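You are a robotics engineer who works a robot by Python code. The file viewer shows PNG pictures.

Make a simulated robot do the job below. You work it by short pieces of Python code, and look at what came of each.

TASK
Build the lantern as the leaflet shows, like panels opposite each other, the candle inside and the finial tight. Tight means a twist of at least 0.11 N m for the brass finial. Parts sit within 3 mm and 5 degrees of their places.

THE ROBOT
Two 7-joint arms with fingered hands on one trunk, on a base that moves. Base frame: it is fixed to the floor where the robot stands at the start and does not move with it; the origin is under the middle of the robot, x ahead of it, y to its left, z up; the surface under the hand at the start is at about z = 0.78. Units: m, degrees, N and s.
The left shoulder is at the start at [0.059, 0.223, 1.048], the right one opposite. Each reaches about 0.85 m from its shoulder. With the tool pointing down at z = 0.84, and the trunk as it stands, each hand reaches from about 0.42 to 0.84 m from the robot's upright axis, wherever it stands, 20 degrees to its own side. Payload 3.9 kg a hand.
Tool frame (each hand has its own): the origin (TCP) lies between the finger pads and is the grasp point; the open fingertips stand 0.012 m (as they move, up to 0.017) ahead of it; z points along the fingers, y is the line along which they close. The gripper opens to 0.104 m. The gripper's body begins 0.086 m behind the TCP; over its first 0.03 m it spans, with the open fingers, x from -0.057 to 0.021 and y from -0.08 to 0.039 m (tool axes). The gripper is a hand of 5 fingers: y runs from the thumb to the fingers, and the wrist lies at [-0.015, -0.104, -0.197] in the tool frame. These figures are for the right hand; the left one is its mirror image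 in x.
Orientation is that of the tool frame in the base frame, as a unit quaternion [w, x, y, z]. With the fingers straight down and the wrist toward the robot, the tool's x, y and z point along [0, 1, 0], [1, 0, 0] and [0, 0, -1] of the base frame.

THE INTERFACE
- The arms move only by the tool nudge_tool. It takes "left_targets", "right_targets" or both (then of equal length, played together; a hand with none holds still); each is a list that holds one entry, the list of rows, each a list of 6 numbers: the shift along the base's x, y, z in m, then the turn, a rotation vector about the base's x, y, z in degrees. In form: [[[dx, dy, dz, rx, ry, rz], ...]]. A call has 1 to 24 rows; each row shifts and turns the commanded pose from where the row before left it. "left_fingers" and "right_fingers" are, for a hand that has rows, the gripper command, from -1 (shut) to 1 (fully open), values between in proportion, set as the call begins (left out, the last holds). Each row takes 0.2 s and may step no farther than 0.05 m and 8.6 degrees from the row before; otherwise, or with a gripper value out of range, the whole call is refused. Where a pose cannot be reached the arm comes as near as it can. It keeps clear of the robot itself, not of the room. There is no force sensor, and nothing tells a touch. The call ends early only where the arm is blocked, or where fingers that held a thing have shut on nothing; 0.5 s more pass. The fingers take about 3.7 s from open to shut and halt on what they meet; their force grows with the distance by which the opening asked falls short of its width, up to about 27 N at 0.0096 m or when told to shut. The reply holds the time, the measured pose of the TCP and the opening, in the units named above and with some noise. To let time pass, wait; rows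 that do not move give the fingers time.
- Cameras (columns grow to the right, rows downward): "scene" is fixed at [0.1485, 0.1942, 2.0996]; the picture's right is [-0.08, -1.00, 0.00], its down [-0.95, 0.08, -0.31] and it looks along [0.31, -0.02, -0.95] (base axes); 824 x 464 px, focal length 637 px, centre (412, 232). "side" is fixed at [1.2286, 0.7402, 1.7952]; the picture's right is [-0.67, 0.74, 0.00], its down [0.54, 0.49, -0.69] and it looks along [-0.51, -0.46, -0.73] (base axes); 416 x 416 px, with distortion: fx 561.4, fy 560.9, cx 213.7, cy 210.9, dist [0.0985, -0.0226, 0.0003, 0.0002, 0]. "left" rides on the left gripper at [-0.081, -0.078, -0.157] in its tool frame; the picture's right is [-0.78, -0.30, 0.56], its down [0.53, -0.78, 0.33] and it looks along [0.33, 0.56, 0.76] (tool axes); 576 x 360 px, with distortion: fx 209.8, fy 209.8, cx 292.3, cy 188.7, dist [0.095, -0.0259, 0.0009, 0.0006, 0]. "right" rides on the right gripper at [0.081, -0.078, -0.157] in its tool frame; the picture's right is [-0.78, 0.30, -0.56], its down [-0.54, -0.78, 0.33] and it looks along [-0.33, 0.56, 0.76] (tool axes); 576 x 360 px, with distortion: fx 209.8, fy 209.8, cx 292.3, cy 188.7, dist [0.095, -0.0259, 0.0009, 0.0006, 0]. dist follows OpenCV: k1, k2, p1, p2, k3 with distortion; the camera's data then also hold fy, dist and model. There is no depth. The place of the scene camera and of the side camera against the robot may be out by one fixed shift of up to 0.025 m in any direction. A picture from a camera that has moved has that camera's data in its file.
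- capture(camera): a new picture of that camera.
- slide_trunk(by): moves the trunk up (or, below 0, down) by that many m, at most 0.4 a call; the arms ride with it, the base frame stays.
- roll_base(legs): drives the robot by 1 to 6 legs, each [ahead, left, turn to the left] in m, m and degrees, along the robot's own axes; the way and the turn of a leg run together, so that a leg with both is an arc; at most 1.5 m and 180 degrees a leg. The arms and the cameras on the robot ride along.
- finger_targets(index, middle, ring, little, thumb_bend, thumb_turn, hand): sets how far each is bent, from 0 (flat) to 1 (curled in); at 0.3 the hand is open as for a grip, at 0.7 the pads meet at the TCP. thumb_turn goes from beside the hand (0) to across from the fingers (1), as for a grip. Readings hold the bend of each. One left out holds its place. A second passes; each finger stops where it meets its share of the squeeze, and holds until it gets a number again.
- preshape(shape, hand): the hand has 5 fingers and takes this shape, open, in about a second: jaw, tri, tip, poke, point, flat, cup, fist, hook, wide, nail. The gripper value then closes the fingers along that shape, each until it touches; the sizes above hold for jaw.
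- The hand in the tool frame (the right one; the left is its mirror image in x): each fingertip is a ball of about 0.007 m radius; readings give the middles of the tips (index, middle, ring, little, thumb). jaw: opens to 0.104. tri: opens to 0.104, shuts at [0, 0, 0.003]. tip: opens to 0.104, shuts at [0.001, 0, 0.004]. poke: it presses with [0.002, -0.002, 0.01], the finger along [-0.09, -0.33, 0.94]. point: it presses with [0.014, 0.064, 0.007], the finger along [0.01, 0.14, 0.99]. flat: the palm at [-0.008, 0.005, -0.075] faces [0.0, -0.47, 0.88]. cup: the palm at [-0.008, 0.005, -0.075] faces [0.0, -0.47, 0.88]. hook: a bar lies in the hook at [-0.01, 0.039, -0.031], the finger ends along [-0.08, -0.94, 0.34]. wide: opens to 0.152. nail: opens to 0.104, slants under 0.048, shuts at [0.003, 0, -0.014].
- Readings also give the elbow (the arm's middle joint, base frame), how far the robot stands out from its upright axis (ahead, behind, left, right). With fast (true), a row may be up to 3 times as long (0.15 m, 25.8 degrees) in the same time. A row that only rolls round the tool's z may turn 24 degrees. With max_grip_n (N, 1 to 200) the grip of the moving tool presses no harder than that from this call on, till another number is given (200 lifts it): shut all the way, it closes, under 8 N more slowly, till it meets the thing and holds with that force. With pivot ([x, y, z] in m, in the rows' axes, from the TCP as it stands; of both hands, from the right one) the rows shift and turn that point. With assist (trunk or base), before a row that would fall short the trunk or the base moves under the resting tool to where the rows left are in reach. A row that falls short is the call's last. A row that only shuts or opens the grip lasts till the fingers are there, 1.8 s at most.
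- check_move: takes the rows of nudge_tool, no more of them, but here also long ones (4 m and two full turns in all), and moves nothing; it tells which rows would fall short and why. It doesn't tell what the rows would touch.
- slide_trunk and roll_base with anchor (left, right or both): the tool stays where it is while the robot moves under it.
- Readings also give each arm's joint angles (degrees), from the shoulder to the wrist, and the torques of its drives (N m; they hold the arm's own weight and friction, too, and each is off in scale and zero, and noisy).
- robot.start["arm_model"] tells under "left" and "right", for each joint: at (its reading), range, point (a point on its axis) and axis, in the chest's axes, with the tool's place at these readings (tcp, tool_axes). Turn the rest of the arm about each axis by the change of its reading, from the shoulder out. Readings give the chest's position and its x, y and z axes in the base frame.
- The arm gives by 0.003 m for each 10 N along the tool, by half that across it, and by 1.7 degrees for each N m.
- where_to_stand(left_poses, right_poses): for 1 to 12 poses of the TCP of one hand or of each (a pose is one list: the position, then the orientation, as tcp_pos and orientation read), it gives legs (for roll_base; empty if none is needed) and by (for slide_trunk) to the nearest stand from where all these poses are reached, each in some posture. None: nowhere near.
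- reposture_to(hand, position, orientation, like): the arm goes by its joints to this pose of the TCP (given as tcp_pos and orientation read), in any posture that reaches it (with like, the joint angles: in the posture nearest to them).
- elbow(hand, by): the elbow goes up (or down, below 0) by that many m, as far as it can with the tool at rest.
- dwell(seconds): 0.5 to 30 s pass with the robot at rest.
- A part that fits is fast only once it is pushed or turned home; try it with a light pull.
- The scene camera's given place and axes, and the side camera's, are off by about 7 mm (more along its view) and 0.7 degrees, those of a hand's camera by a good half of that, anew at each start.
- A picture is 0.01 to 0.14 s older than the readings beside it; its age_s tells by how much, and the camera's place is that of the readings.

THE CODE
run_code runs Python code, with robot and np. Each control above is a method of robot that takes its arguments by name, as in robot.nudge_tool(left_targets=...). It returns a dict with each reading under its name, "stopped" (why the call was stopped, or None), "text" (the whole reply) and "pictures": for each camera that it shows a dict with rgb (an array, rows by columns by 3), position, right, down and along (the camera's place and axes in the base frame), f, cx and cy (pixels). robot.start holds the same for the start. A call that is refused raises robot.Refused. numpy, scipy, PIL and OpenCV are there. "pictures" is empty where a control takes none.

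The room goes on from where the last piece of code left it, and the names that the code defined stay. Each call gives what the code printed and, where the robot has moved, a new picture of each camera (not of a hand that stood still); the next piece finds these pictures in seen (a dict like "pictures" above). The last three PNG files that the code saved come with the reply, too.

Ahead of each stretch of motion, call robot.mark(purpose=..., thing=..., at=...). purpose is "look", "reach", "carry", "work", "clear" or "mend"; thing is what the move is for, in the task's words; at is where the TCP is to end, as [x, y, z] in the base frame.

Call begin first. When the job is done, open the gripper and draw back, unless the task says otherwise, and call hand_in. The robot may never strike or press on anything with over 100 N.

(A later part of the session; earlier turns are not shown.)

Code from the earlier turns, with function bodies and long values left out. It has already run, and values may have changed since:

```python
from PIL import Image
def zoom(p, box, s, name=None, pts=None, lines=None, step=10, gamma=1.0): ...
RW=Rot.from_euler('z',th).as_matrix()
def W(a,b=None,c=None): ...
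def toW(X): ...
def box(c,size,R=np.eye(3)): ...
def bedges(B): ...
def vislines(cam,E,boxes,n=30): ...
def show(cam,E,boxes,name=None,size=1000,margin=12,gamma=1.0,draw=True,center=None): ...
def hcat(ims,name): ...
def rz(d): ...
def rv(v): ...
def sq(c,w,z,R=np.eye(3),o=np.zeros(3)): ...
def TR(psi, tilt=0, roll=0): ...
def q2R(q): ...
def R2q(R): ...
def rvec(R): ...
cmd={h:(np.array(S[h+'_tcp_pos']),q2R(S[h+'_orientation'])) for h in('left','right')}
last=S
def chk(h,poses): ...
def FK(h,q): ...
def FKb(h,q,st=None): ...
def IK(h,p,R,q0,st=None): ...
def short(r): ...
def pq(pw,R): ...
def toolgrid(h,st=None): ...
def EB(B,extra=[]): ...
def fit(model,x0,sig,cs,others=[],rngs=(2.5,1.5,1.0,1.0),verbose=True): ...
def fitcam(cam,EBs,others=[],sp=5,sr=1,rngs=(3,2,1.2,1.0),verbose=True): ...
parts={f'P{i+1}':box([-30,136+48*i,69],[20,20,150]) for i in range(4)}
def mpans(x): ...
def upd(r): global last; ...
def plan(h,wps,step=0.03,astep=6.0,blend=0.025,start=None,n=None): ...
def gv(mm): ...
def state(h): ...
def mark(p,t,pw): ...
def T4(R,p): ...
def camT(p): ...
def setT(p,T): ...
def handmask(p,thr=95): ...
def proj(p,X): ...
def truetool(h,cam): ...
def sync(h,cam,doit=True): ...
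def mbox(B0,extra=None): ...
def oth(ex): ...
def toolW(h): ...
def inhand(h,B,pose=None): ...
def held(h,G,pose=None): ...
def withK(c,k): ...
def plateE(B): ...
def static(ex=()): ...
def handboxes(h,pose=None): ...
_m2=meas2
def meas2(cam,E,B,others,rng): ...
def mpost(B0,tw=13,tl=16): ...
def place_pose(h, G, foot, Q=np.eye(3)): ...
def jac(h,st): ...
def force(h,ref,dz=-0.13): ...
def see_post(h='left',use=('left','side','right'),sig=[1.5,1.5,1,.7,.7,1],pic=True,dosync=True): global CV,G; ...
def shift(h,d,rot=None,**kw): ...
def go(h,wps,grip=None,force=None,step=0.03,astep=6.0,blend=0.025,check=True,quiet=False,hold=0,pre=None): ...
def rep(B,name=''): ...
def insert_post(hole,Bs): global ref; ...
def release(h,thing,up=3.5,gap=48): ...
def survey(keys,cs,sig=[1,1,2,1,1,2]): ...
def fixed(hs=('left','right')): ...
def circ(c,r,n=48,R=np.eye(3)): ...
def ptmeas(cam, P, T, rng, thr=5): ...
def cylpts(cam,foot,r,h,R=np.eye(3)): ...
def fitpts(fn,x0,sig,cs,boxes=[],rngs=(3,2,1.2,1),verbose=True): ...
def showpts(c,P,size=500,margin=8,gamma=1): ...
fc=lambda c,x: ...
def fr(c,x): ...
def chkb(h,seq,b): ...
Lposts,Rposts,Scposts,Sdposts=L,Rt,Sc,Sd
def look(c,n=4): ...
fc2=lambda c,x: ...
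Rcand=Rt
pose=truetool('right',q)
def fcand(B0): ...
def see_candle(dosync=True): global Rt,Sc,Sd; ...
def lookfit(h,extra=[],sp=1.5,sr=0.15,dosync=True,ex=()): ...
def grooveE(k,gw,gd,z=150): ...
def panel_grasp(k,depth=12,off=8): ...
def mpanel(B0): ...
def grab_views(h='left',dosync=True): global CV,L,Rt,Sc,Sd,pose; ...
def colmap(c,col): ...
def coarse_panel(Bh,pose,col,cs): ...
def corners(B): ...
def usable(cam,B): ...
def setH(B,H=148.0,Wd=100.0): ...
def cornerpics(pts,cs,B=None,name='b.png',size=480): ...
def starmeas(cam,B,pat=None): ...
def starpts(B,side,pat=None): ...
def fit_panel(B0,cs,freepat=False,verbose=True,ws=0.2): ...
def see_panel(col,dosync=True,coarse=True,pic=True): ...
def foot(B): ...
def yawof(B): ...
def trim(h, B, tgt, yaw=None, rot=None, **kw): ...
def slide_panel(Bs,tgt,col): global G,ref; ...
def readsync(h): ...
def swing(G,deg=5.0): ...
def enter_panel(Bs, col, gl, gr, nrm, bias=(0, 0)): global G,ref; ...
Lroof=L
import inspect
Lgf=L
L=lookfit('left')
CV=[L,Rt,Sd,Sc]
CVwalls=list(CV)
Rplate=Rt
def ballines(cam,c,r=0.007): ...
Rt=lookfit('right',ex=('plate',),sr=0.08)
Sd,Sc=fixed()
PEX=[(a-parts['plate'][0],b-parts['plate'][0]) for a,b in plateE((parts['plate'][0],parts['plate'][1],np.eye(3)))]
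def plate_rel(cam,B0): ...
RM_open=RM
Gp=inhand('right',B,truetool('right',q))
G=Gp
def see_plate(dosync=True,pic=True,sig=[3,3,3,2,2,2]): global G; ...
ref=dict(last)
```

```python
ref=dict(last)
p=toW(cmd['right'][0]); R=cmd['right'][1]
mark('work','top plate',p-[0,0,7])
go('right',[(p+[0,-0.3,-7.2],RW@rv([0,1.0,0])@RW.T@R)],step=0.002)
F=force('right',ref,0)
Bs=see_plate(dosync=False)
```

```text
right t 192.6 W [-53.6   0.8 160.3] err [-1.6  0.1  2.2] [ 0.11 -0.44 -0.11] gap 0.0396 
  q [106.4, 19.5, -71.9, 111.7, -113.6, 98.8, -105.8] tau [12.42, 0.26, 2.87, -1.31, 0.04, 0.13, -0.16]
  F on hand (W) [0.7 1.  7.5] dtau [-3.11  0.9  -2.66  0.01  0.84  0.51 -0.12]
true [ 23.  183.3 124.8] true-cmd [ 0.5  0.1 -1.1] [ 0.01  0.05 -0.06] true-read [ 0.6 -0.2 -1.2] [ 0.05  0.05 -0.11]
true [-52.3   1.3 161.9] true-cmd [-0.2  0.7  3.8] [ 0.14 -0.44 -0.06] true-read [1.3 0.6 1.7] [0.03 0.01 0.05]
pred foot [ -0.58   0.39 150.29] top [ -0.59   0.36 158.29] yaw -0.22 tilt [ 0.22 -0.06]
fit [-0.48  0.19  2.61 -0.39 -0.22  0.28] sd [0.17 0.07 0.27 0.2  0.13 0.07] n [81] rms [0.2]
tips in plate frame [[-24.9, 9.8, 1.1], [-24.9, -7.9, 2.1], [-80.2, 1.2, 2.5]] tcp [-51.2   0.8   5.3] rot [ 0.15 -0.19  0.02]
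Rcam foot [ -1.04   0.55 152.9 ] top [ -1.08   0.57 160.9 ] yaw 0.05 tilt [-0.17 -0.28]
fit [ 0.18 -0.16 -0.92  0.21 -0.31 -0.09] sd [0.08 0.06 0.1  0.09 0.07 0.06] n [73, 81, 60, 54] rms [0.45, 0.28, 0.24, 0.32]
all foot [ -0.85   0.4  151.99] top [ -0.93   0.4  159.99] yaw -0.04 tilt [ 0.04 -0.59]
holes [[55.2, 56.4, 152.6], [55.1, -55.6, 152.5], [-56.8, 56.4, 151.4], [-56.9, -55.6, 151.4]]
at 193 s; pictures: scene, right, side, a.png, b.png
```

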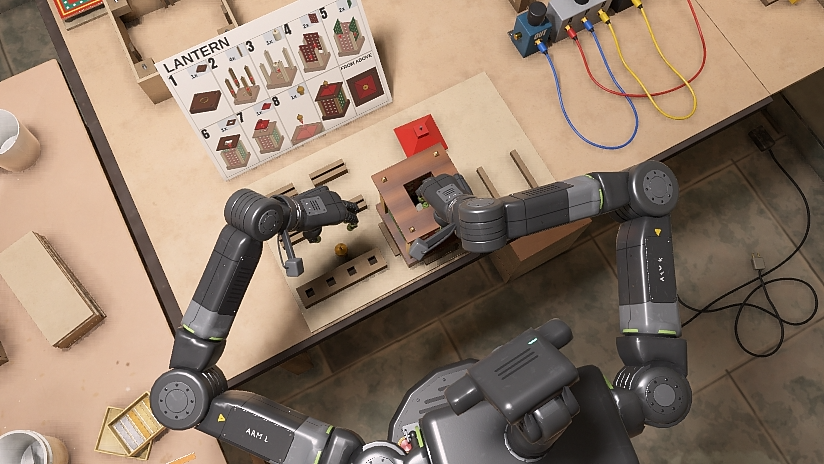

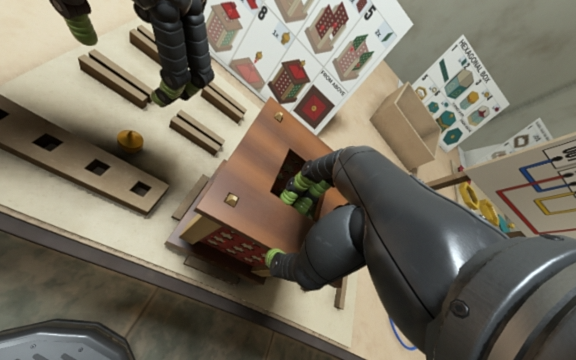

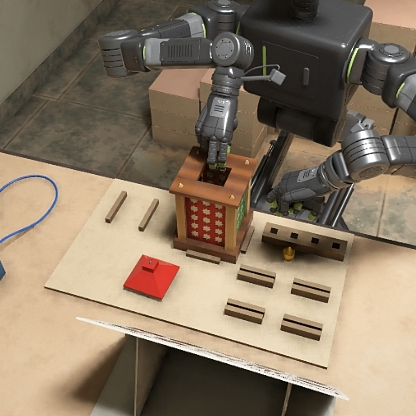

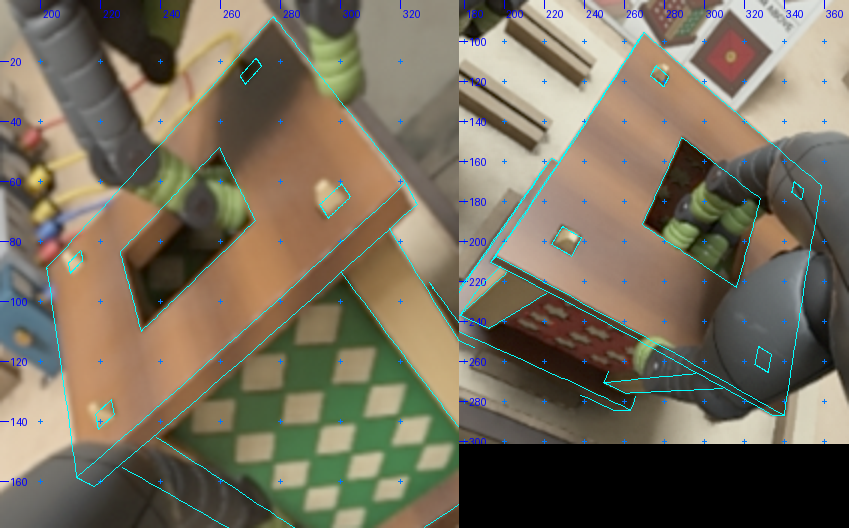

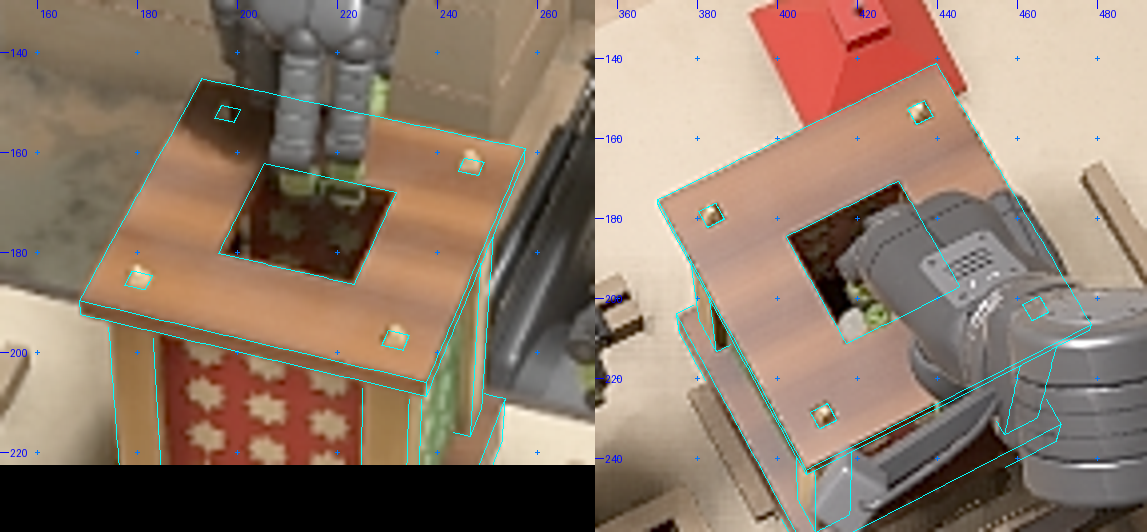

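```python
def pinpic(c,k,size=500):
    ctr=parts[k][0][:2]
    E=sq(ctr,8,150)+sq(ctr,9,158)
    pts=[np.array([ctr[0]+sa*14,ctr[1]+sb*14,z]) for sa in(1,-1) for sb in(1,-1) for z in(145,170)]
    uv=proj(c,W(np.array(pts))); u0=proj(c,W(np.array([[ctr[0],ctr[1],157]])))[0]; r=int(np.abs(uv-u0).max())+1
    bx=(int(u0[0])-r,int(u0[1])-r,int(u0[0])+r,int(u0[1])+r)
    return zoom(c,bx,size/(2*r),lines=[W(np.array(e)) for e in E],pts=proj(c,W(np.array([[ctr[0],ctr[1],166]]))),gamma=0.7,step=20)
def grid(rows,name):
    w=max(sum(i.width for i in r) for r in rows); hh=sum(max(i.height for i in r) for r in rows); o=Image.new('RGB',(w,hh)); y=0
    for r in rows:
        x=0
        for i in r: o.paste(i,(x,y)); x+=i.width
        y+=max(i.height for i in r)
    o.save(name)
grid([[pinpic(c[0],k,400) for k in('NL','FL','FR')]+[pinpic(c[2],'FL',400)] for c in (CVwalls,CV)],'a.png')
def mplate(B0):
    c,h,R=B0
    def m(x):
        hh=np.array([75+x[6],75+x[6],4+x[7]]); B=(c+x[:3],hh,rv(x[3:6])@R)
        ex=sq((0,0),60+x[8],hh[2],B[2],B[0])
        return EB([B],ex)
    return m
m=mplate(Bs)
for cs_,sg in (([L],[.3,.3,3,.3,.3,.2,.01,1,.01]),([Sd],[.3,.3,3,.3,.3,.2,.01,1,.01]),([Sd,Sc],[3,3,3,1,1,1,1,1,1]),(CV,[3,3,3,1,1,1,1,1,1])):
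    x0=np.zeros(9); x0[:2]=-Bs[0][:2]; x0[4]=0.59
    x=fit(m,x0,sg,cs_,oth([])); rep(m(x)[1][0],'p')
```

```text
fit [-0.46 -0.09 -1.15  0.08  0.41 -0.07  0.    0.64 -0.  ] sd [0.11 0.39 0.21 0.07 0.09 0.13 0.01 0.06 0.01] n [86] rms [0.29]
p foot [ -1.34   0.32 150.2 ] top [ -1.36   0.3  159.47] yaw -0.11 tilt [ 0.12 -0.18]
fit [ 0.73 -0.14  0.59  0.17 -0.14 -0.12 -0.    0.66 -0.  ] sd [0.34 0.19 0.41 0.2  0.16 0.16 0.01 0.18 0.01] n [55] rms [0.12]
p foot [ -0.09   0.28 151.92] top [ -0.21   0.25 161.24] yaw -0.16 tilt [ 0.2  -0.73]
fit [-0.04 -0.5  -0.27 -0.1   0.13  0.12 -0.37  0.79  0.07] sd [0.12 0.13 0.23 0.2  0.17 0.12 0.12 0.18 0.29] n [55, 42] rms [0.18, 0.23]
p foot [ -0.89  -0.1  150.93] top [ -0.97  -0.09 160.51] yaw 0.09 tilt [-0.06 -0.46]
fit [-0.21  0.29 -0.33 -0.24  0.35 -0.31  0.07  0.67 -0.69] sd [0.07 0.07 0.1  0.09 0.08 0.06 0.06 0.06 0.18] n [83, 73, 55, 41] rms [0.46, 0.23, 0.26, 0.3]
p foot [ -1.08   0.68 150.99] top [ -1.12   0.71 160.33] yaw -0.35 tilt [-0.2  -0.24]
at 193 s; pictures: a.png
```

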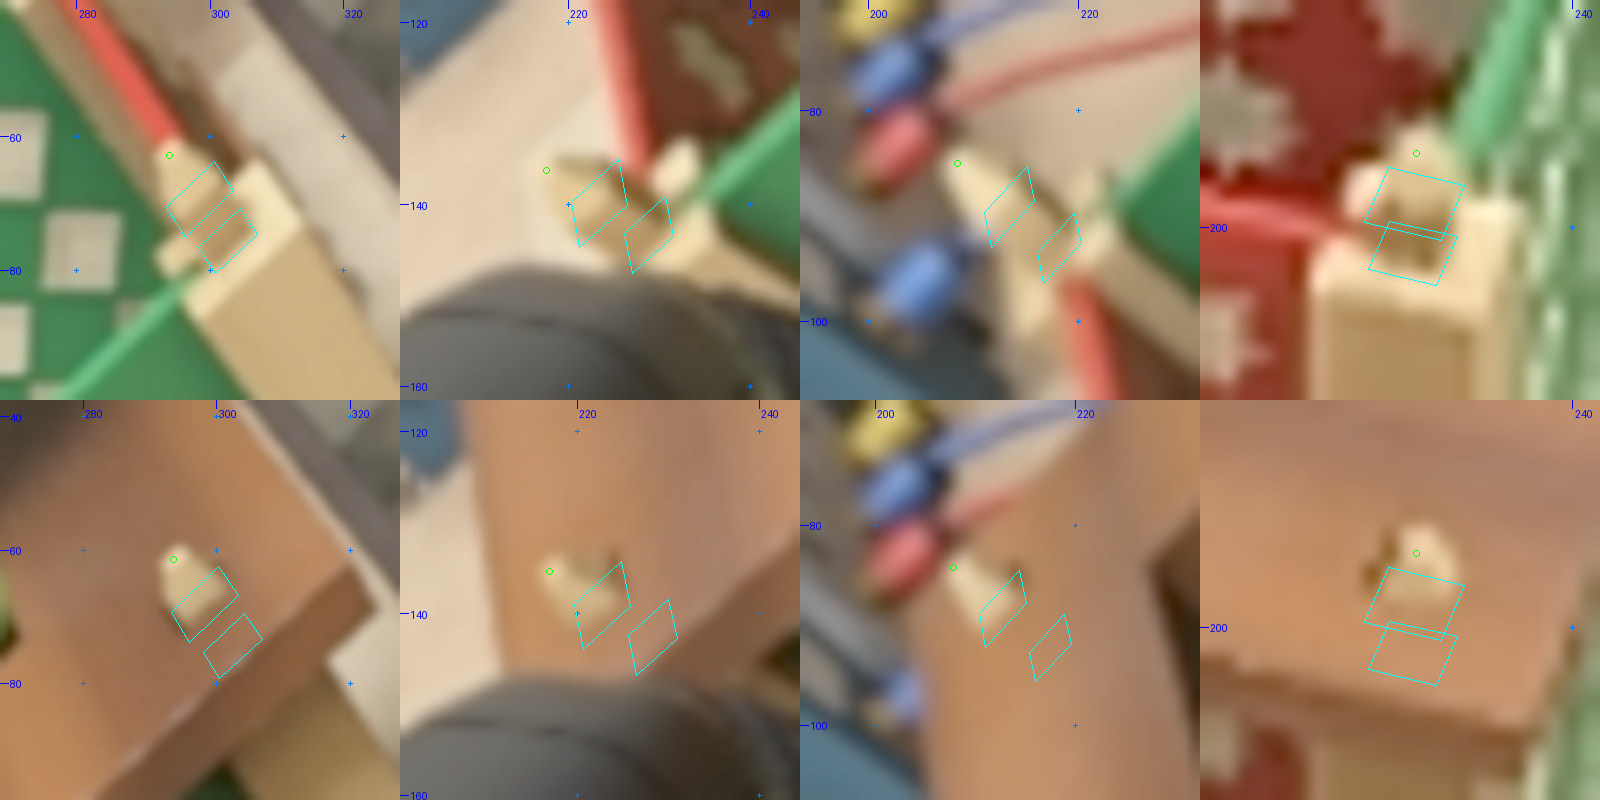

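```python
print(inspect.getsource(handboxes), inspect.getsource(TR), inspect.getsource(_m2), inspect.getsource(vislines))
def roofE(x):
    a,b,z,yaw,w,kw,kz0,kz1=x[:8]; R=rz(yaw) if len(x)<10 else rv([x[8],x[9],0])@rz(yaw); o=np.array([a,b,z])
    E=sq((0,0),w,0,R,o)
    E+=[(o+R@np.array([sa*w/2,sb*w/2,0]),o+R@np.array([sa*kw/2,sb*kw/2,kz0])) for sa in(1,-1) for sb in(1,-1)]
    K=(o+R@np.array([0,0,(kz0+kz1)/2]),np.array([kw/2,kw/2,(kz1-kz0)/2]),R)
    return E+bedges(K),[K]
xr=[172.1,-87.4,-16.5,-3.8,92,24,33.5,43.5]
E,Bx=roofE(xr)
vs=[Lroof,Rcand,Rplate,CVwalls[1],CVwalls[2],CVwalls[3],Lposts,Lgf]
grid([[show(c,E,Bx,size=400,margin=8,gamma=0.8,draw=d) for c in vs[i:i+4]] for i in (0,4) for d in (False,)],'a.png')
grid([[show(c,E,Bx,size=400,margin=8,gamma=0.8,draw=d) for c in vs[i:i+4]] for i in (0,4) for d in (True,)],'b.png')
for j in robot.start['arm_model']['right']['joints'] if 'joints' in robot.start['arm_model']['right'] else []: print(j)
```

```text
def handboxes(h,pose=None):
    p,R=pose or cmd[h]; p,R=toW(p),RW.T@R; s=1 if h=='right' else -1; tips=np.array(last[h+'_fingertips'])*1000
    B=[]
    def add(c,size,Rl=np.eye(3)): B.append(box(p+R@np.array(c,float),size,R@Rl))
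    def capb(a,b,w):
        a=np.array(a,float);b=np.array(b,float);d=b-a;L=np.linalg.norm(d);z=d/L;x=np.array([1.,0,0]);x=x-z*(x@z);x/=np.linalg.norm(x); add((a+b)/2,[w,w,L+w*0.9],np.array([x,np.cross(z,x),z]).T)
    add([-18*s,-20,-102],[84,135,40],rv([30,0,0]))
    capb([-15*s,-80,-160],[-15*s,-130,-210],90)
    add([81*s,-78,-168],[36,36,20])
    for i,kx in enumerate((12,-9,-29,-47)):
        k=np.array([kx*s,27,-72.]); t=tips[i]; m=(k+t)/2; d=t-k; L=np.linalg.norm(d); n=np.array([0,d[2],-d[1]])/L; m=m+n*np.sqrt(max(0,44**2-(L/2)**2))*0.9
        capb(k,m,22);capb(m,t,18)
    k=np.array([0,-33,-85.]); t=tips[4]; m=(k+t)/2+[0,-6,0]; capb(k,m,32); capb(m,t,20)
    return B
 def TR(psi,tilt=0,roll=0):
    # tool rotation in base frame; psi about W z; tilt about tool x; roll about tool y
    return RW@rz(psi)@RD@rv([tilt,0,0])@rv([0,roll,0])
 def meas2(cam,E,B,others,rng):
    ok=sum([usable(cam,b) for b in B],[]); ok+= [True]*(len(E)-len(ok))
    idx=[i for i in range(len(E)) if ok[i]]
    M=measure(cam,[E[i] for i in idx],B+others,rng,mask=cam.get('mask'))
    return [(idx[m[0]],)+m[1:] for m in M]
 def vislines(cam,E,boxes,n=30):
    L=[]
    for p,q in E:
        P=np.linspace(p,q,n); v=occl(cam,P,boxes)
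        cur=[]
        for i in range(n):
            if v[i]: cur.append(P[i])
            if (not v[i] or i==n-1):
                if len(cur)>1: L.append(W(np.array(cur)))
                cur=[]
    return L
at 193 s; pictures: a.png, b.png
```

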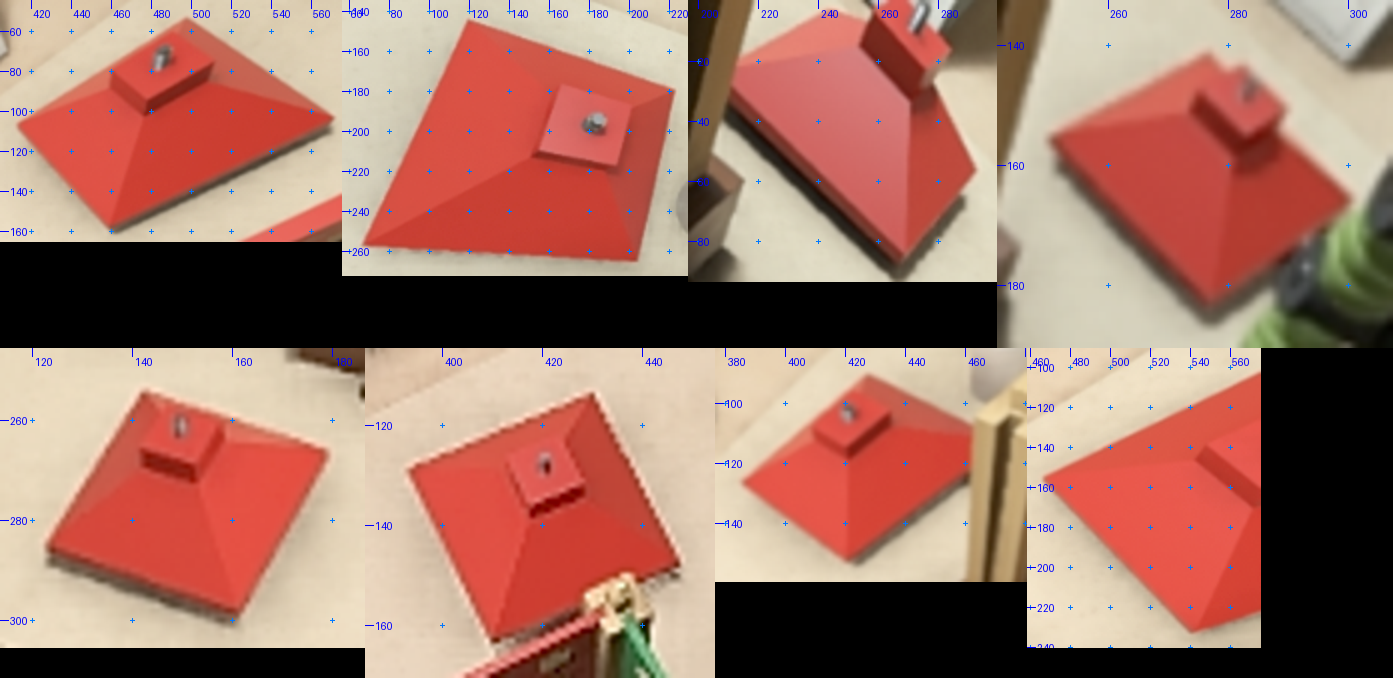

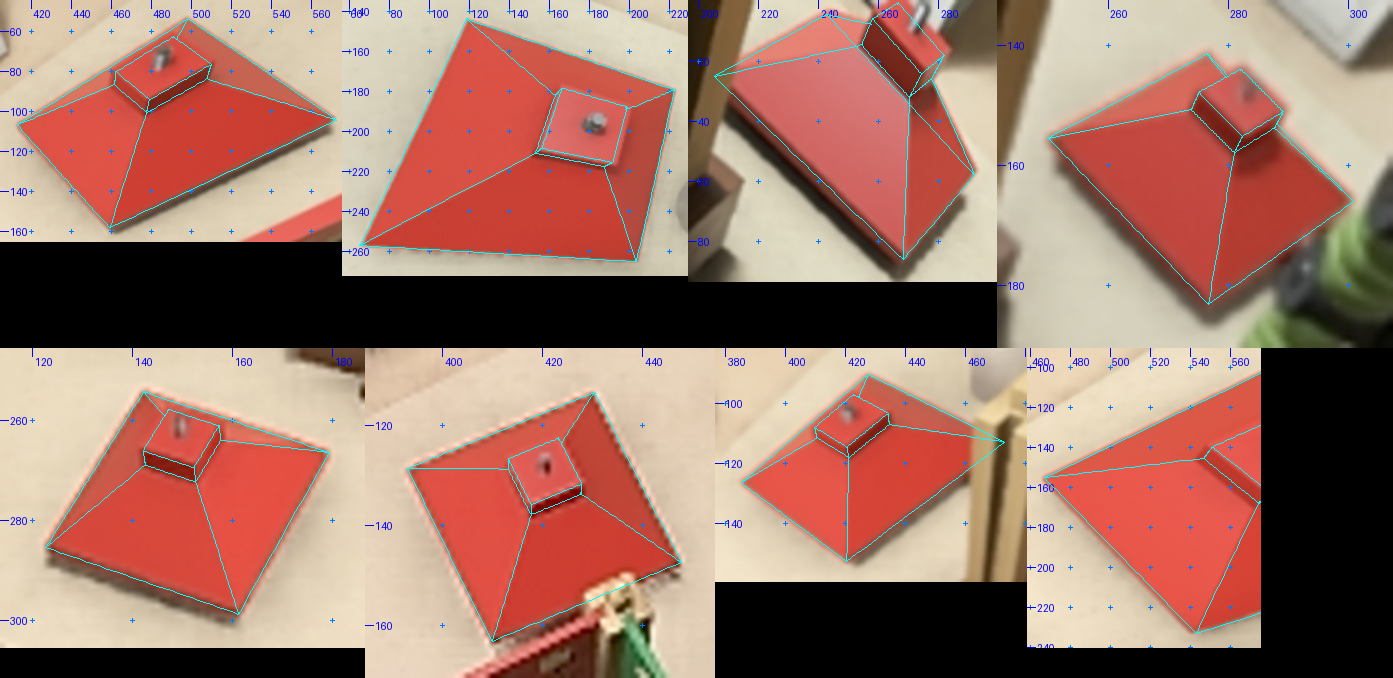

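```python
def roofM(x):
    E,Bx=roofE(x)
    a,b,z,yaw,w,kw,kz0,kz1=x[:8]; R=Bx[0][2]; o=np.array([a,b,z])
    return bedges(Bx[0])+E[:8],Bx
xr=fit(roofM,xr,[2,2,2,1,2,2,2,2],vs[:7],oth([]),rngs=(2,1.5,1,1))
for c in vs[:3]:
    fit(roofM,xr,[2,2,2,1,.01,.01,.01,.01],[c],oth([]),rngs=(2,1.5,1,1))
am=robot.start['arm_model']; print(type(am['right']), am['right'] if not isinstance(am['right'],dict) else {k:v for k,v in am['right'].items()})
gz=xr[2]+xr[6]+6+3.7
for h,psi,roll in (('left',-93.8,0),('left',-93.8,6),('left',-93.8,-6),('right',-3.8,12),('right',-3.8,-12),('right',-93.8,0)):
    R=TR(psi,0,roll); print(h,psi,roll,'up dir',np.round(-RW.T@R[:,2],2))
    print('   ',chk(h,[(W(toW(cmd[h][0])*[1,1,0]+[0,0,230]),cmd[h][1]),(W(np.array([xr[0],xr[1],230])),R),(W(np.array([xr[0],xr[1],gz])),R)])['text'][:500])
```

```text
fit [171.64 -87.43 -14.2   -3.8   91.24  26.04  30.87  44.19] sd [0.04 0.03 0.09 0.05 0.06 0.09 0.15 0.13] n [85, 147, 63, 37, 40, 31, 49] rms [0.45, 0.14, 0.31, 0.36, 0.25, 0.35, 0.32]
fit [169.75 -84.28 -10.11  -3.63  91.24  26.04  30.87  44.19] sd [0.16 0.17 0.29 0.08 0.01 0.01 0.01 0.01] n [120] rms [0.2]
fit [171.57 -87.51 -14.25  -3.84  91.24  26.04  30.87  44.19] sd [0.04 0.03 0.13 0.05 0.01 0.01 0.01 0.01] n [147] rms [0.12]
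fit [170.63 -87.52 -13.43  -3.65  91.24  26.04  30.87  44.19] sd [0.5  0.14 0.3  0.17 0.01 0.01 0.01 0.01] n [65] rms [0.25]
<class 'dict'> {'at': [118.5, 17.89, -66.35, 79.87, -110.8, 103.59, -124.15], 'range': [[-66.0, 170.0], [-23.0, 147.0], [-147.0, 147.0], [2.0, 144.0], [-164.0, 164.0], [-115.0, 115.0], [-172.0, 172.0]], 'point': [[0.0378, -0.1551, 0.0001], [0.0378, -0.2246, 0.0], [0.1199, -0.2548, 0.0448], [0.3126, -0.3079, 0.159], [0.3483, -0.2393, 0.2205], [0.3896, -0.0741, 0.3358], [0.4297, -0.074, 0.2982]], 'axis': [[0.0003, -1.0, -0.0014], [0.479, 0.0014, -0.8778], [0.8355, -0.3076, 0.4554], [-0.5468, -0.383, 0.7445], [0.2007, 0.8033, 0.5607], [-0.5657, 0.5623, -0.6032], [0.7302, 0.0017, -0.6832]], 'slides': [False, False, False, False, False, False, False], 'tcp': [0.5264, -0.0587, 0.1595], 'tool_axes': [[-0.0005, 1.0, 0.002], [0.9851, 0.0002, 0.172], [0.172, 0.0021, -0.9851]]}
left -93.8 0 up dir [0. 0. 1.]
    left hand would fall short: row 2, 3 (row 2: the arm is stretched; short by 0.073 m and 1.0 degrees; the last pose is in reach with the trunk moved by -0.1 m; with assist the robot looks for a place from which the rows are in reach)
left fingertips at the last pose, as now bent (base frame): [[0.777, 0.093, 0.841], [0.794, 0.1, 0.841], [0.795, 0.142, 0.9], [0.805, 0.146, 0.907], [0.763, 0.157, 0.842]]
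left -93.8 6 up dir [-0.1   0.01  0.99]
    left hand would fall short: row 2, 3 (row 2: the arm is stretched; short by 0.053 m and 1.0 degrees; the last pose is in reach with the trunk moved by -0.05 m; with assist the robot looks for a place from which the rows are in reach)
left fingertips at the last pose, as now bent (base frame): [[0.778, 0.093, 0.84], [0.794, 0.1, 0.842], [0.789, 0.139, 0.902], [0.799, 0.144, 0.91], [0.763, 0.157, 0.842]]
left -93.8 -6 up dir [ 0.1  -0.01  0.99]
    left hand would fall short: row 2, 3 (row 2: the arm is stretched; short by 0.09 m and 2.0 degrees; the last pose is in reach with the trunk moved by -0.15 m; with assist the robot looks for a place from which the rows are in reach)
left fingertips at the last pose, as now bent (base frame): [[0.777, 0.093, 0.841], [0.794, 0.099, 0.84], [0.8, 0.144, 0.897], [0.811, 0.149, 0.903], [0.762, 0.157, 0.842]]
right -3.8 12 up dir [-0.01 -0.21  0.98]
    every row is in reach
right fingertips at the last pose, as now bent (base frame): [[0.794, 0.146, 0.842], [0.801, 0.129, 0.838], [0.783, 0.09, 0.902], [0.786, 0.078, 0.905], [0.746, 0.118, 0.841]]
right -3.8 -12 up dir [0.01 0.21 0.98]
    every row is in reach
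right fingertips at the last pose, as now bent (base frame): [[0.795, 0.144, 0.838], [0.801, 0.128, 0.842], [0.774, 0.116, 0.913], [0.776, 0.105, 0.92], [0.746, 0.117, 0.841]]
right -93.8 0 up dir [0. 0. 1.]
    right hand would fall short: row 2, 3 (row 2: the arm is stretched; short by 0.055 m and 21.0 degrees; no clear posture reaches the last pose from here; it does with the base 0.071 m ahead and 0.071 to the left; with assist the robot looks for a place from which the rows are in reach)
right fingertips at the last pose, as now bent (base frame): [[0.791, 0.106, 0.84], [0.774, 0.1, 0.84], [0.748, 0.123, 0.909], [0.737, 0.119, 0.914], [0.763, 0.155, 0.841]]
at 193 s; pictures: scene, side
```

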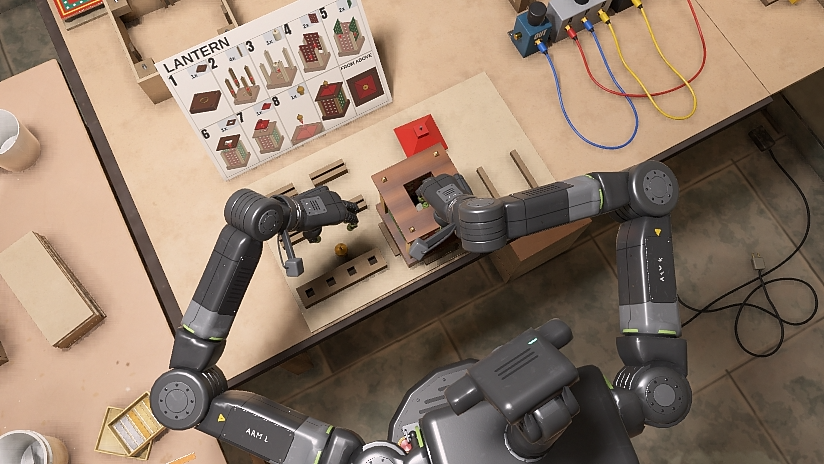

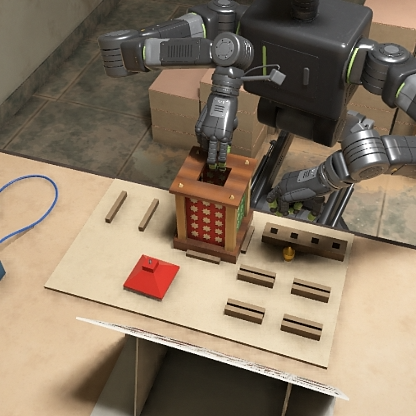

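```python
def handcaps(h,tips=None):
    s=1 if h=='right' else -1; tips=np.array(last[h+'_fingertips'])*1000 if tips is None else tips; M=np.array([s,1,1.])
    C=[((-15,-58,-135),(-15,-90,-178),37),((-15,-104,-197),(-15,-104,-197.1),52),((-35,-45,-118),(-42,10,-75),24),((0,-45,-118),(3,15,-78),24),
       ((84,-83,-165),(84,-83,-165.1),29),((20,-75,-165),(80,-90,-180),10),((0,-45,-90),(0,-45,-50),20)]
    C=[(np.array(a)*M,np.array(b)*M,r) for a,b,r in C]
    C.append((np.array([0,-45,-50.]),tips[4],10))
    for i,kx in enumerate((12,-9,-29,-47)):
        k=np.array([kx*s,27,-72.]); t=tips[i]; m=(k+t)/2; d=t-k; Ln=np.linalg.norm(d); n=np.array([0,d[2],-d[1]])/Ln; m=m+n*np.sqrt(max(0,44**2-(Ln/2)**2))*0.9
        C+=[(k,m,12),(m,t,8)]
    return C
def boxdist(P,B): q=np.abs((P-B[0])@B[2])-B[1]; return np.linalg.norm(np.maximum(q,0),axis=-1)+np.minimum(q.max(-1),0)
def clearance(h,p,R,obs):
    o=[]
    for i,(a,b,r) in enumerate(handcaps(h)):
        P=p+np.linspace(a,b,12)@(RW.T@R).T; o.append(min(boxdist(P,B).min() for B in obs)-r)
    return round(min(o),1),int(np.argmin(o))
p,R=truetool('right',Rt)
def caplines(c,h,p,R): return [ballines(c,p+R@q/1000,r/1000) for a,b,r in handcaps(h) for q in (a,b)]
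hcat([zoom(Sd,(170,10,300,185),5,lines=caplines(Sd,'right',p,R),gamma=0.7,step=50),zoom(Sc,(390,150,530,275),6,lines=caplines(Sc,'right',p,R),gamma=0.7,step=50)],'a.png')
LANT=[box([0,0,155],[150,150,10]),box([0,0,83],[132,132,166]),box([0,0,-15],[150,150,30])]
for roll in (0,8,11,14):
    print(roll,[clearance('right',np.array([171.6,-87.4,z]),TR(-3.8,0,roll),LANT) for z in (150,100,60,40,27)])
```

```text
0 [(np.float64(46.0), 6), (np.float64(32.5), 6), (np.float64(19.6), 0), (np.float64(8.6), 0), (np.float64(1.9), 0)]
8 [(np.float64(46.7), 6), (np.float64(33.8), 6), (np.float64(27.1), 0), (np.float64(19.1), 0), (np.float64(15.0), 0)]
11 [(np.float64(47.0), 6), (np.float64(34.5), 6), (np.float64(30.6), 0), (np.float64(23.9), 0), (np.float64(18.0), 4)]
14 [(np.float64(47.3), 6), (np.float64(35.3), 6), (np.float64(34.5), 0), (np.float64(29.1), 0), (np.float64(19.7), 4)]
at 193 s; pictures: a.png
```

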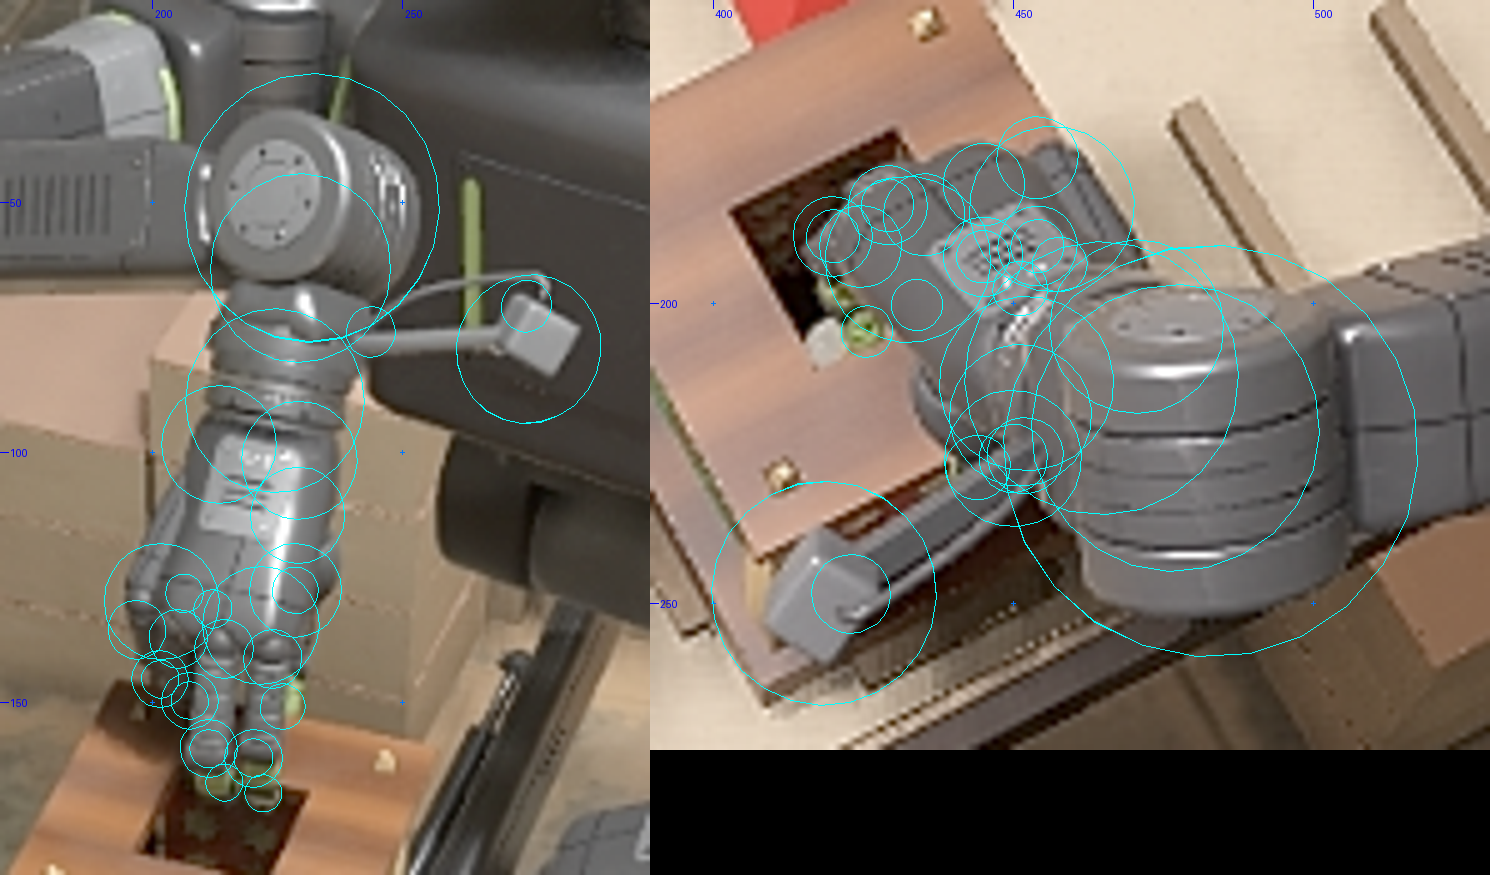

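```python
Rr=TR(-3.8,0,7)
gz=xr[2]+xr[6]+6.6+3.8; gr=np.array([171.6,-87.9,gz]); print(gr)
p=toW(cmd['right'][0]); R=cmd['right'][1]
wps=[(np.array([p[0],p[1],200]),R),(np.array([165,-87,200.]),Rr),(gr+[0,0,110],Rr),(gr+[0,0,24],Rr)]
t=chk('right',[(W(a),b) for a,b in wps+[(gr,Rr)]])['text']; print(t[:200]); assert t.startswith('every')
release('right','top plate',3.0,53)
mark('reach','roof',gr)
go('right',wps,blend=0.018)
parts['plate']=(np.array([0,0,155.]),np.array([75,75,5.]),np.eye(3))
def plateE(B):
    c,h,R=B; return sq((0,0),60,h[2],R,c)
RM=RM_open
L=lookfit('left',ex=('plate',)); Rt=lookfit('right',ex=('plate',)); Sd,Sc=fixed(); CV=[L,Rt,Sd,Sc]
m=mplate((parts['plate'][0],np.array([75,75,4.]),np.eye(3)))
for cs_,sg in (([L],[1,.5,3,.3,.3,.2,.01,1,.01]),([L,Sd,Sc],[3,3,3,1,1,1,1,1,1])):
    x0=np.zeros(9); x0[7]=1
    x=fit(m,x0,sg,cs_,oth(['plate'])); rep(m(x)[1][0],'p')
```

```text
[171.6    -87.9     27.0667]
every row is in reach
right fingertips at the last pose, as now bent (base frame): [[0.795, 0.145, 0.842], [0.801, 0.128, 0.84], [0.781, 0.095, 0.906], [0.785, 0.083, 0.91], [0.746, 0.117, 0.842]]
right t 197.3 W [169.4 -87.8  49.3] err [-2.2  0.1 -1.8] [ 0.25  0.   -0.22] gap 0.0527 
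  q [93.9, 13.8, -74.4, 61.5, -120.2, 66.2, -137.8] tau [20.67, -1.11, 4.72, 0.1, -0.25, -0.71, -0.06]
true [ 22.8 183.1 125.1] true-cmd [ 0.3 -0.1 -0.8] [ 0.07 -0.01 -0.05] true-read [ 0.3 -0.2 -1. ] [ 0.11 -0.   -0.1 ]
true [172.2 -88.5  48. ] true-cmd [ 0.6 -0.6 -3.1] [ 0.32  0.36 -0.24] true-read [ 2.8 -0.7 -1.3] [ 0.06  0.36 -0.02]
fit [-1.55  1.18  0.31  0.25 -0.15 -0.21  0.    0.61 -0.  ] sd [0.06 0.38 0.2  0.07 0.09 0.09 0.01 0.06 0.01] n [104] rms [0.3]
p foot [ -1.54   1.2  150.7 ] top [ -1.57   1.16 159.92] yaw -0.21 tilt [ 0.25 -0.15]
fit [-1.17  0.23  0.08  0.15 -0.33 -0.1   0.26  0.57 -1.16] sd [0.08 0.11 0.1  0.05 0.08 0.09 0.07 0.07 0.25] n [105, 60, 75] rms [0.27, 0.27, 0.42]
p foot [ -1.15   0.24 150.51] top [ -1.2    0.21 159.65] yaw -0.1 tilt [ 0.15 -0.33]
at 197 s; pictures: scene, right, side
```

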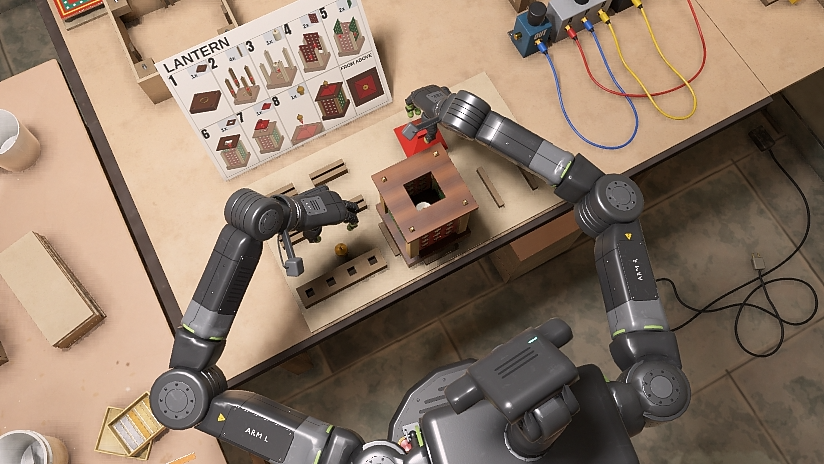

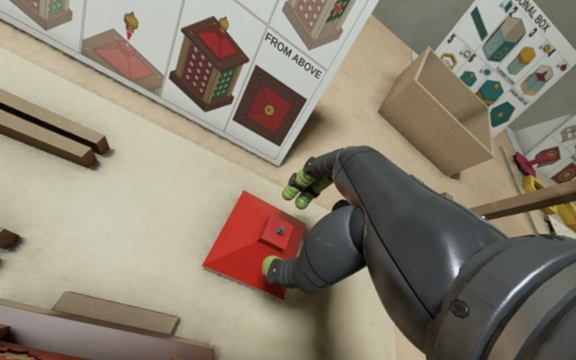

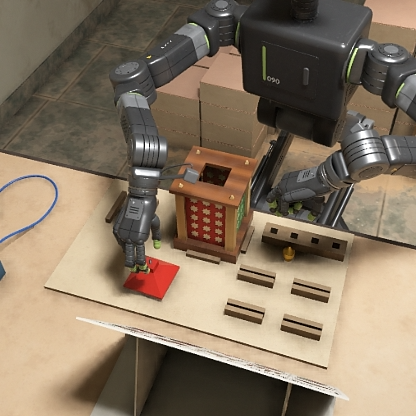

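```python
parts['plate']=(np.array([-1.1,0.25,155.1]),np.array([75,75,4.6]),rz(-0.1))
CVplate=list(CV)
def roof_rel(cam,x0,sig=[4,4,4,2,.01,.01,.01,.01,.3,.3],cams=None,pic='a.png'):
    x0=list(x0)+[0,0][:10-len(x0)]
    x=fit(roofM,x0,sig,cams or [cam],[],rngs=(3,2,1.5,1,1))
    K=roofM(x)[1][0]; p,R=truetool('right',cam)
    T=[K[2].T@(toW(p+R@np.array(t))-K[0]) for t in last['right_fingertips']]
    print('tips in boss frame',[np.round(T[i],1).tolist() for i in (0,1,4)], 'tcp',np.round(K[2].T@(toW(p)-K[0]),1))
    if pic: E,Bx=roofM(x); hcat([show(c,E,Bx,size=500,margin=15,gamma=0.7) for c in (cams or [cam])],pic)
    return x,K
x1,K=roof_rel(Rt,xr)
x2,_=roof_rel(Rt,xr,sig=[4,4,4,2,.01,1,1,1,.3,.3],pic=None)
```

```text
fit [171.87 -87.01 -15.06  -3.91  91.24  26.04  30.87  44.19  -0.15   0.11] sd [0.08 0.07 0.24 0.08 0.01 0.01 0.01 0.01 0.14 0.11] n [89] rms [0.09]
tips in boss frame [[32.7, 7.9, 22.2], [32.9, -10.1, 20.2], [-34.8, -1.3, 22.7]] tcp [ 0.3 -1.6 25.5]
fit [171.87 -87.01 -15.06  -3.9   91.24  26.18  30.93  44.2   -0.13   0.15] sd [0.09 0.08 0.35 0.08 0.01 0.17 0.53 0.52 0.19 0.2 ] n [89] rms [0.08]
tips in boss frame [[32.7, 7.9, 22.2], [32.8, -10.1, 20.2], [-34.8, -1.2, 22.6]] tcp [ 0.3 -1.6 25.5]
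at 197 s; pictures: a.png
```

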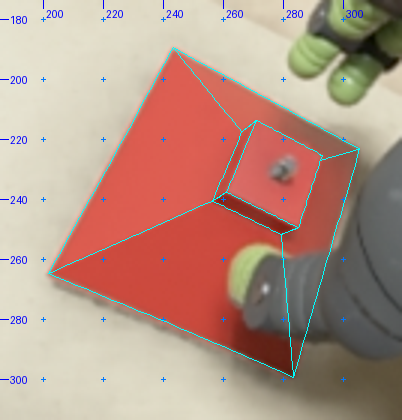

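```python
tgt=K[0]+K[2]@np.array([0.4,-0.5,4.3])
ref=dict(last)
go('right',[(tgt,cmd['right'][1])],step=0.007,grip=gv(38))
force('right',ref,0)
q=look('right'); x1,K=roof_rel(q,x1)
Sd,Sc=fixed()
hcat([zoom(Sd,(110,130,260,310),4,gamma=0.7,step=50),zoom(look('left'),(100,0,340,180),4,gamma=0.7,step=50)],'b.png')
```

```text
right t 198.7 W [169.3 -87.7  29.1] err [-3.  -0.3  2.3] [-0.06 -0.36  0.02] gap 0.0386 
  q [92.0, 13.9, -75.4, 61.7, -121.4, 64.3, -136.9] tau [20.24, -0.15, 4.79, 1.43, -0.26, -0.73, -0.08]
  F on hand (W) [ 0.5  0.  -0.8] dtau [-0.43  0.96  0.07  1.33 -0.01 -0.02 -0.02]
fit [171.65 -87.94 -12.59  -3.85  91.24  26.04  30.87  44.19  -0.18  -0.29] sd [0.08 0.07 0.24 0.08 0.01 0.01 0.01 0.01 0.16 0.11] n [87] rms [0.08]
tips in boss frame [[25.5, 9.7, 1.2], [25.8, -8.9, -1.5], [-26.8, -0.0, 0.8]] tcp [-0.1 -0.2  3.8]
at 199 s; pictures: scene, right, side, a.png, b.png
```

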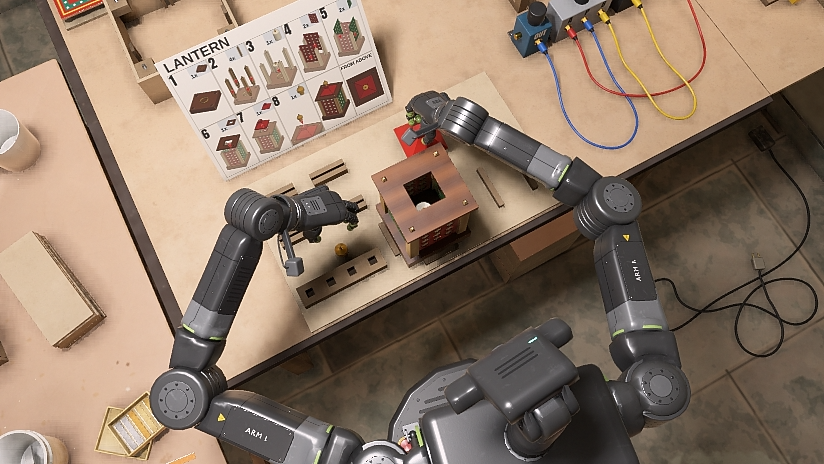

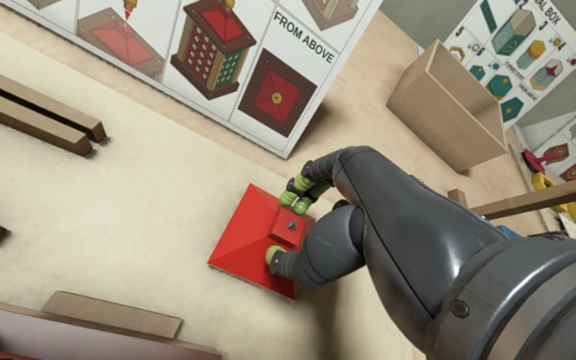

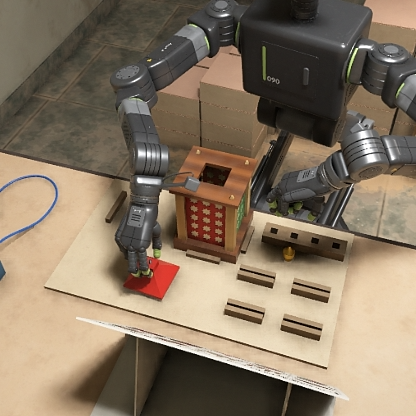

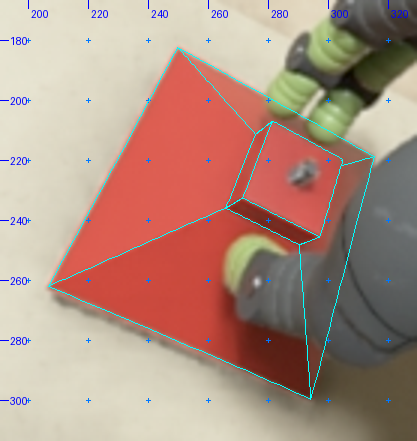

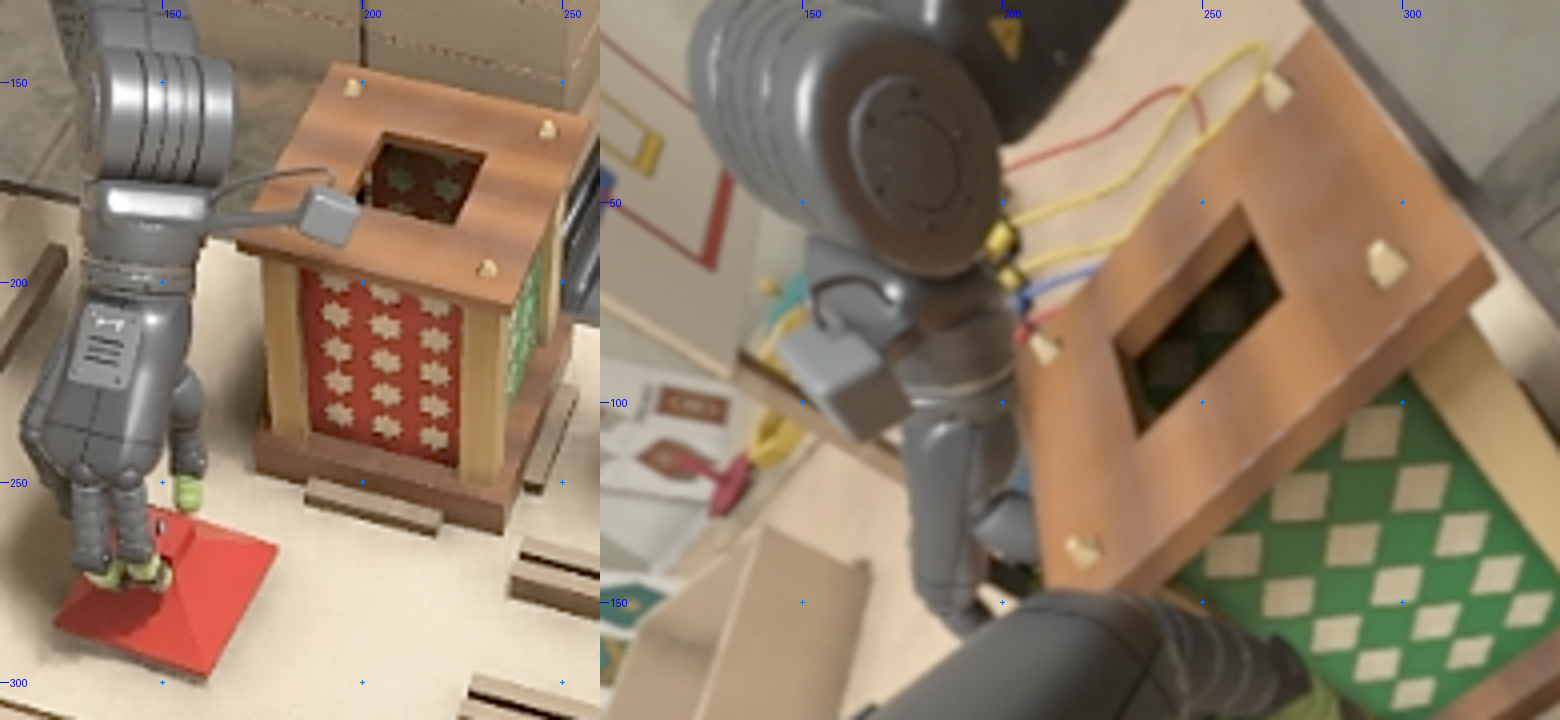

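```python
go('right',[],grip=-1,force=10,hold=3)
RM=[[(584, 230), (484, 226), (424, 180), (372, 143), (339, 144), (303, 160), (284,178),(272, 204),(280,213), (299, 222), (312, 214),(298, 238), (274, 234), (265, 246), (278, 274), (322, 294), (369, 270), (404, 340), (434, 360), (584, 360)]]
q=look('right'); x1,K=roof_rel(q,x1,sig=[4,4,4,3,.01,.01,.01,.01,2,2],pic=None)
assert 0.019<last['right_finger_gap']<0.027
mark('carry','roof',(-1,0,205))
go('right',[],pre=[(0,0,3),(0,0,6),(0,0,9)])
x1[2]+=18
q=look('right'); x1,K=roof_rel(q,x1,sig=[4,4,4,3,.01,.01,.01,.01,2,2])
Sd,Sc=fixed()
zoom(Sd,(110,230,200,310),8,'b.png',gamma=0.6,step=20)
```

```text
right t 200.6 W [169.4 -86.3  28.3] err [-2.9  1.1  1.5] [-0.06 -0.36  0.02] gap 0.0229 
  q [92.0, 13.9, -75.4, 61.6, -121.4, 64.2, -137.0] tau [20.77, -0.25, 4.98, 0.71, -0.28, -0.69, -0.05]
fit [169.51 -86.53 -12.76  -4.85  91.24  26.04  30.87  44.19  -0.12  -0.25] sd [0.11 0.08 0.44 0.08 0.01 0.01 0.01 0.01 0.23 0.31] n [67] rms [0.14]
tips in boss frame [[18.3, 8.5, -0.4], [19.1, -8.0, -2.2], [-17.0, 0.1, 0.1]] tcp [ 2.1 -0.   3.2]
right t 201.8 W [168.7 -88.3  45.2] err [-3.7 -0.9  0.4] [-0.06 -0.36  0.02] gap 0.0225 
  q [93.6, 13.9, -74.9, 61.8, -120.3, 65.8, -137.4] tau [22.16, -1.15, 4.96, 1.27, -0.28, -0.81, -0.01]
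fit [166.93 -87.25   6.74  -5.1   91.24  26.04  30.87  44.19   0.35   0.48] sd [0.11 0.09 0.42 0.1  0.01 0.01 0.01 0.01 0.24 0.31] n [65] rms [0.15]
tips in boss frame [[19.7, 7.8, -2.8], [20.6, -8.7, -4.4], [-15.6, -0.8, -2.7]] tcp [ 3.5 -0.8  0.7]
at 202 s; pictures: scene, right, side, a.png, b.png
```

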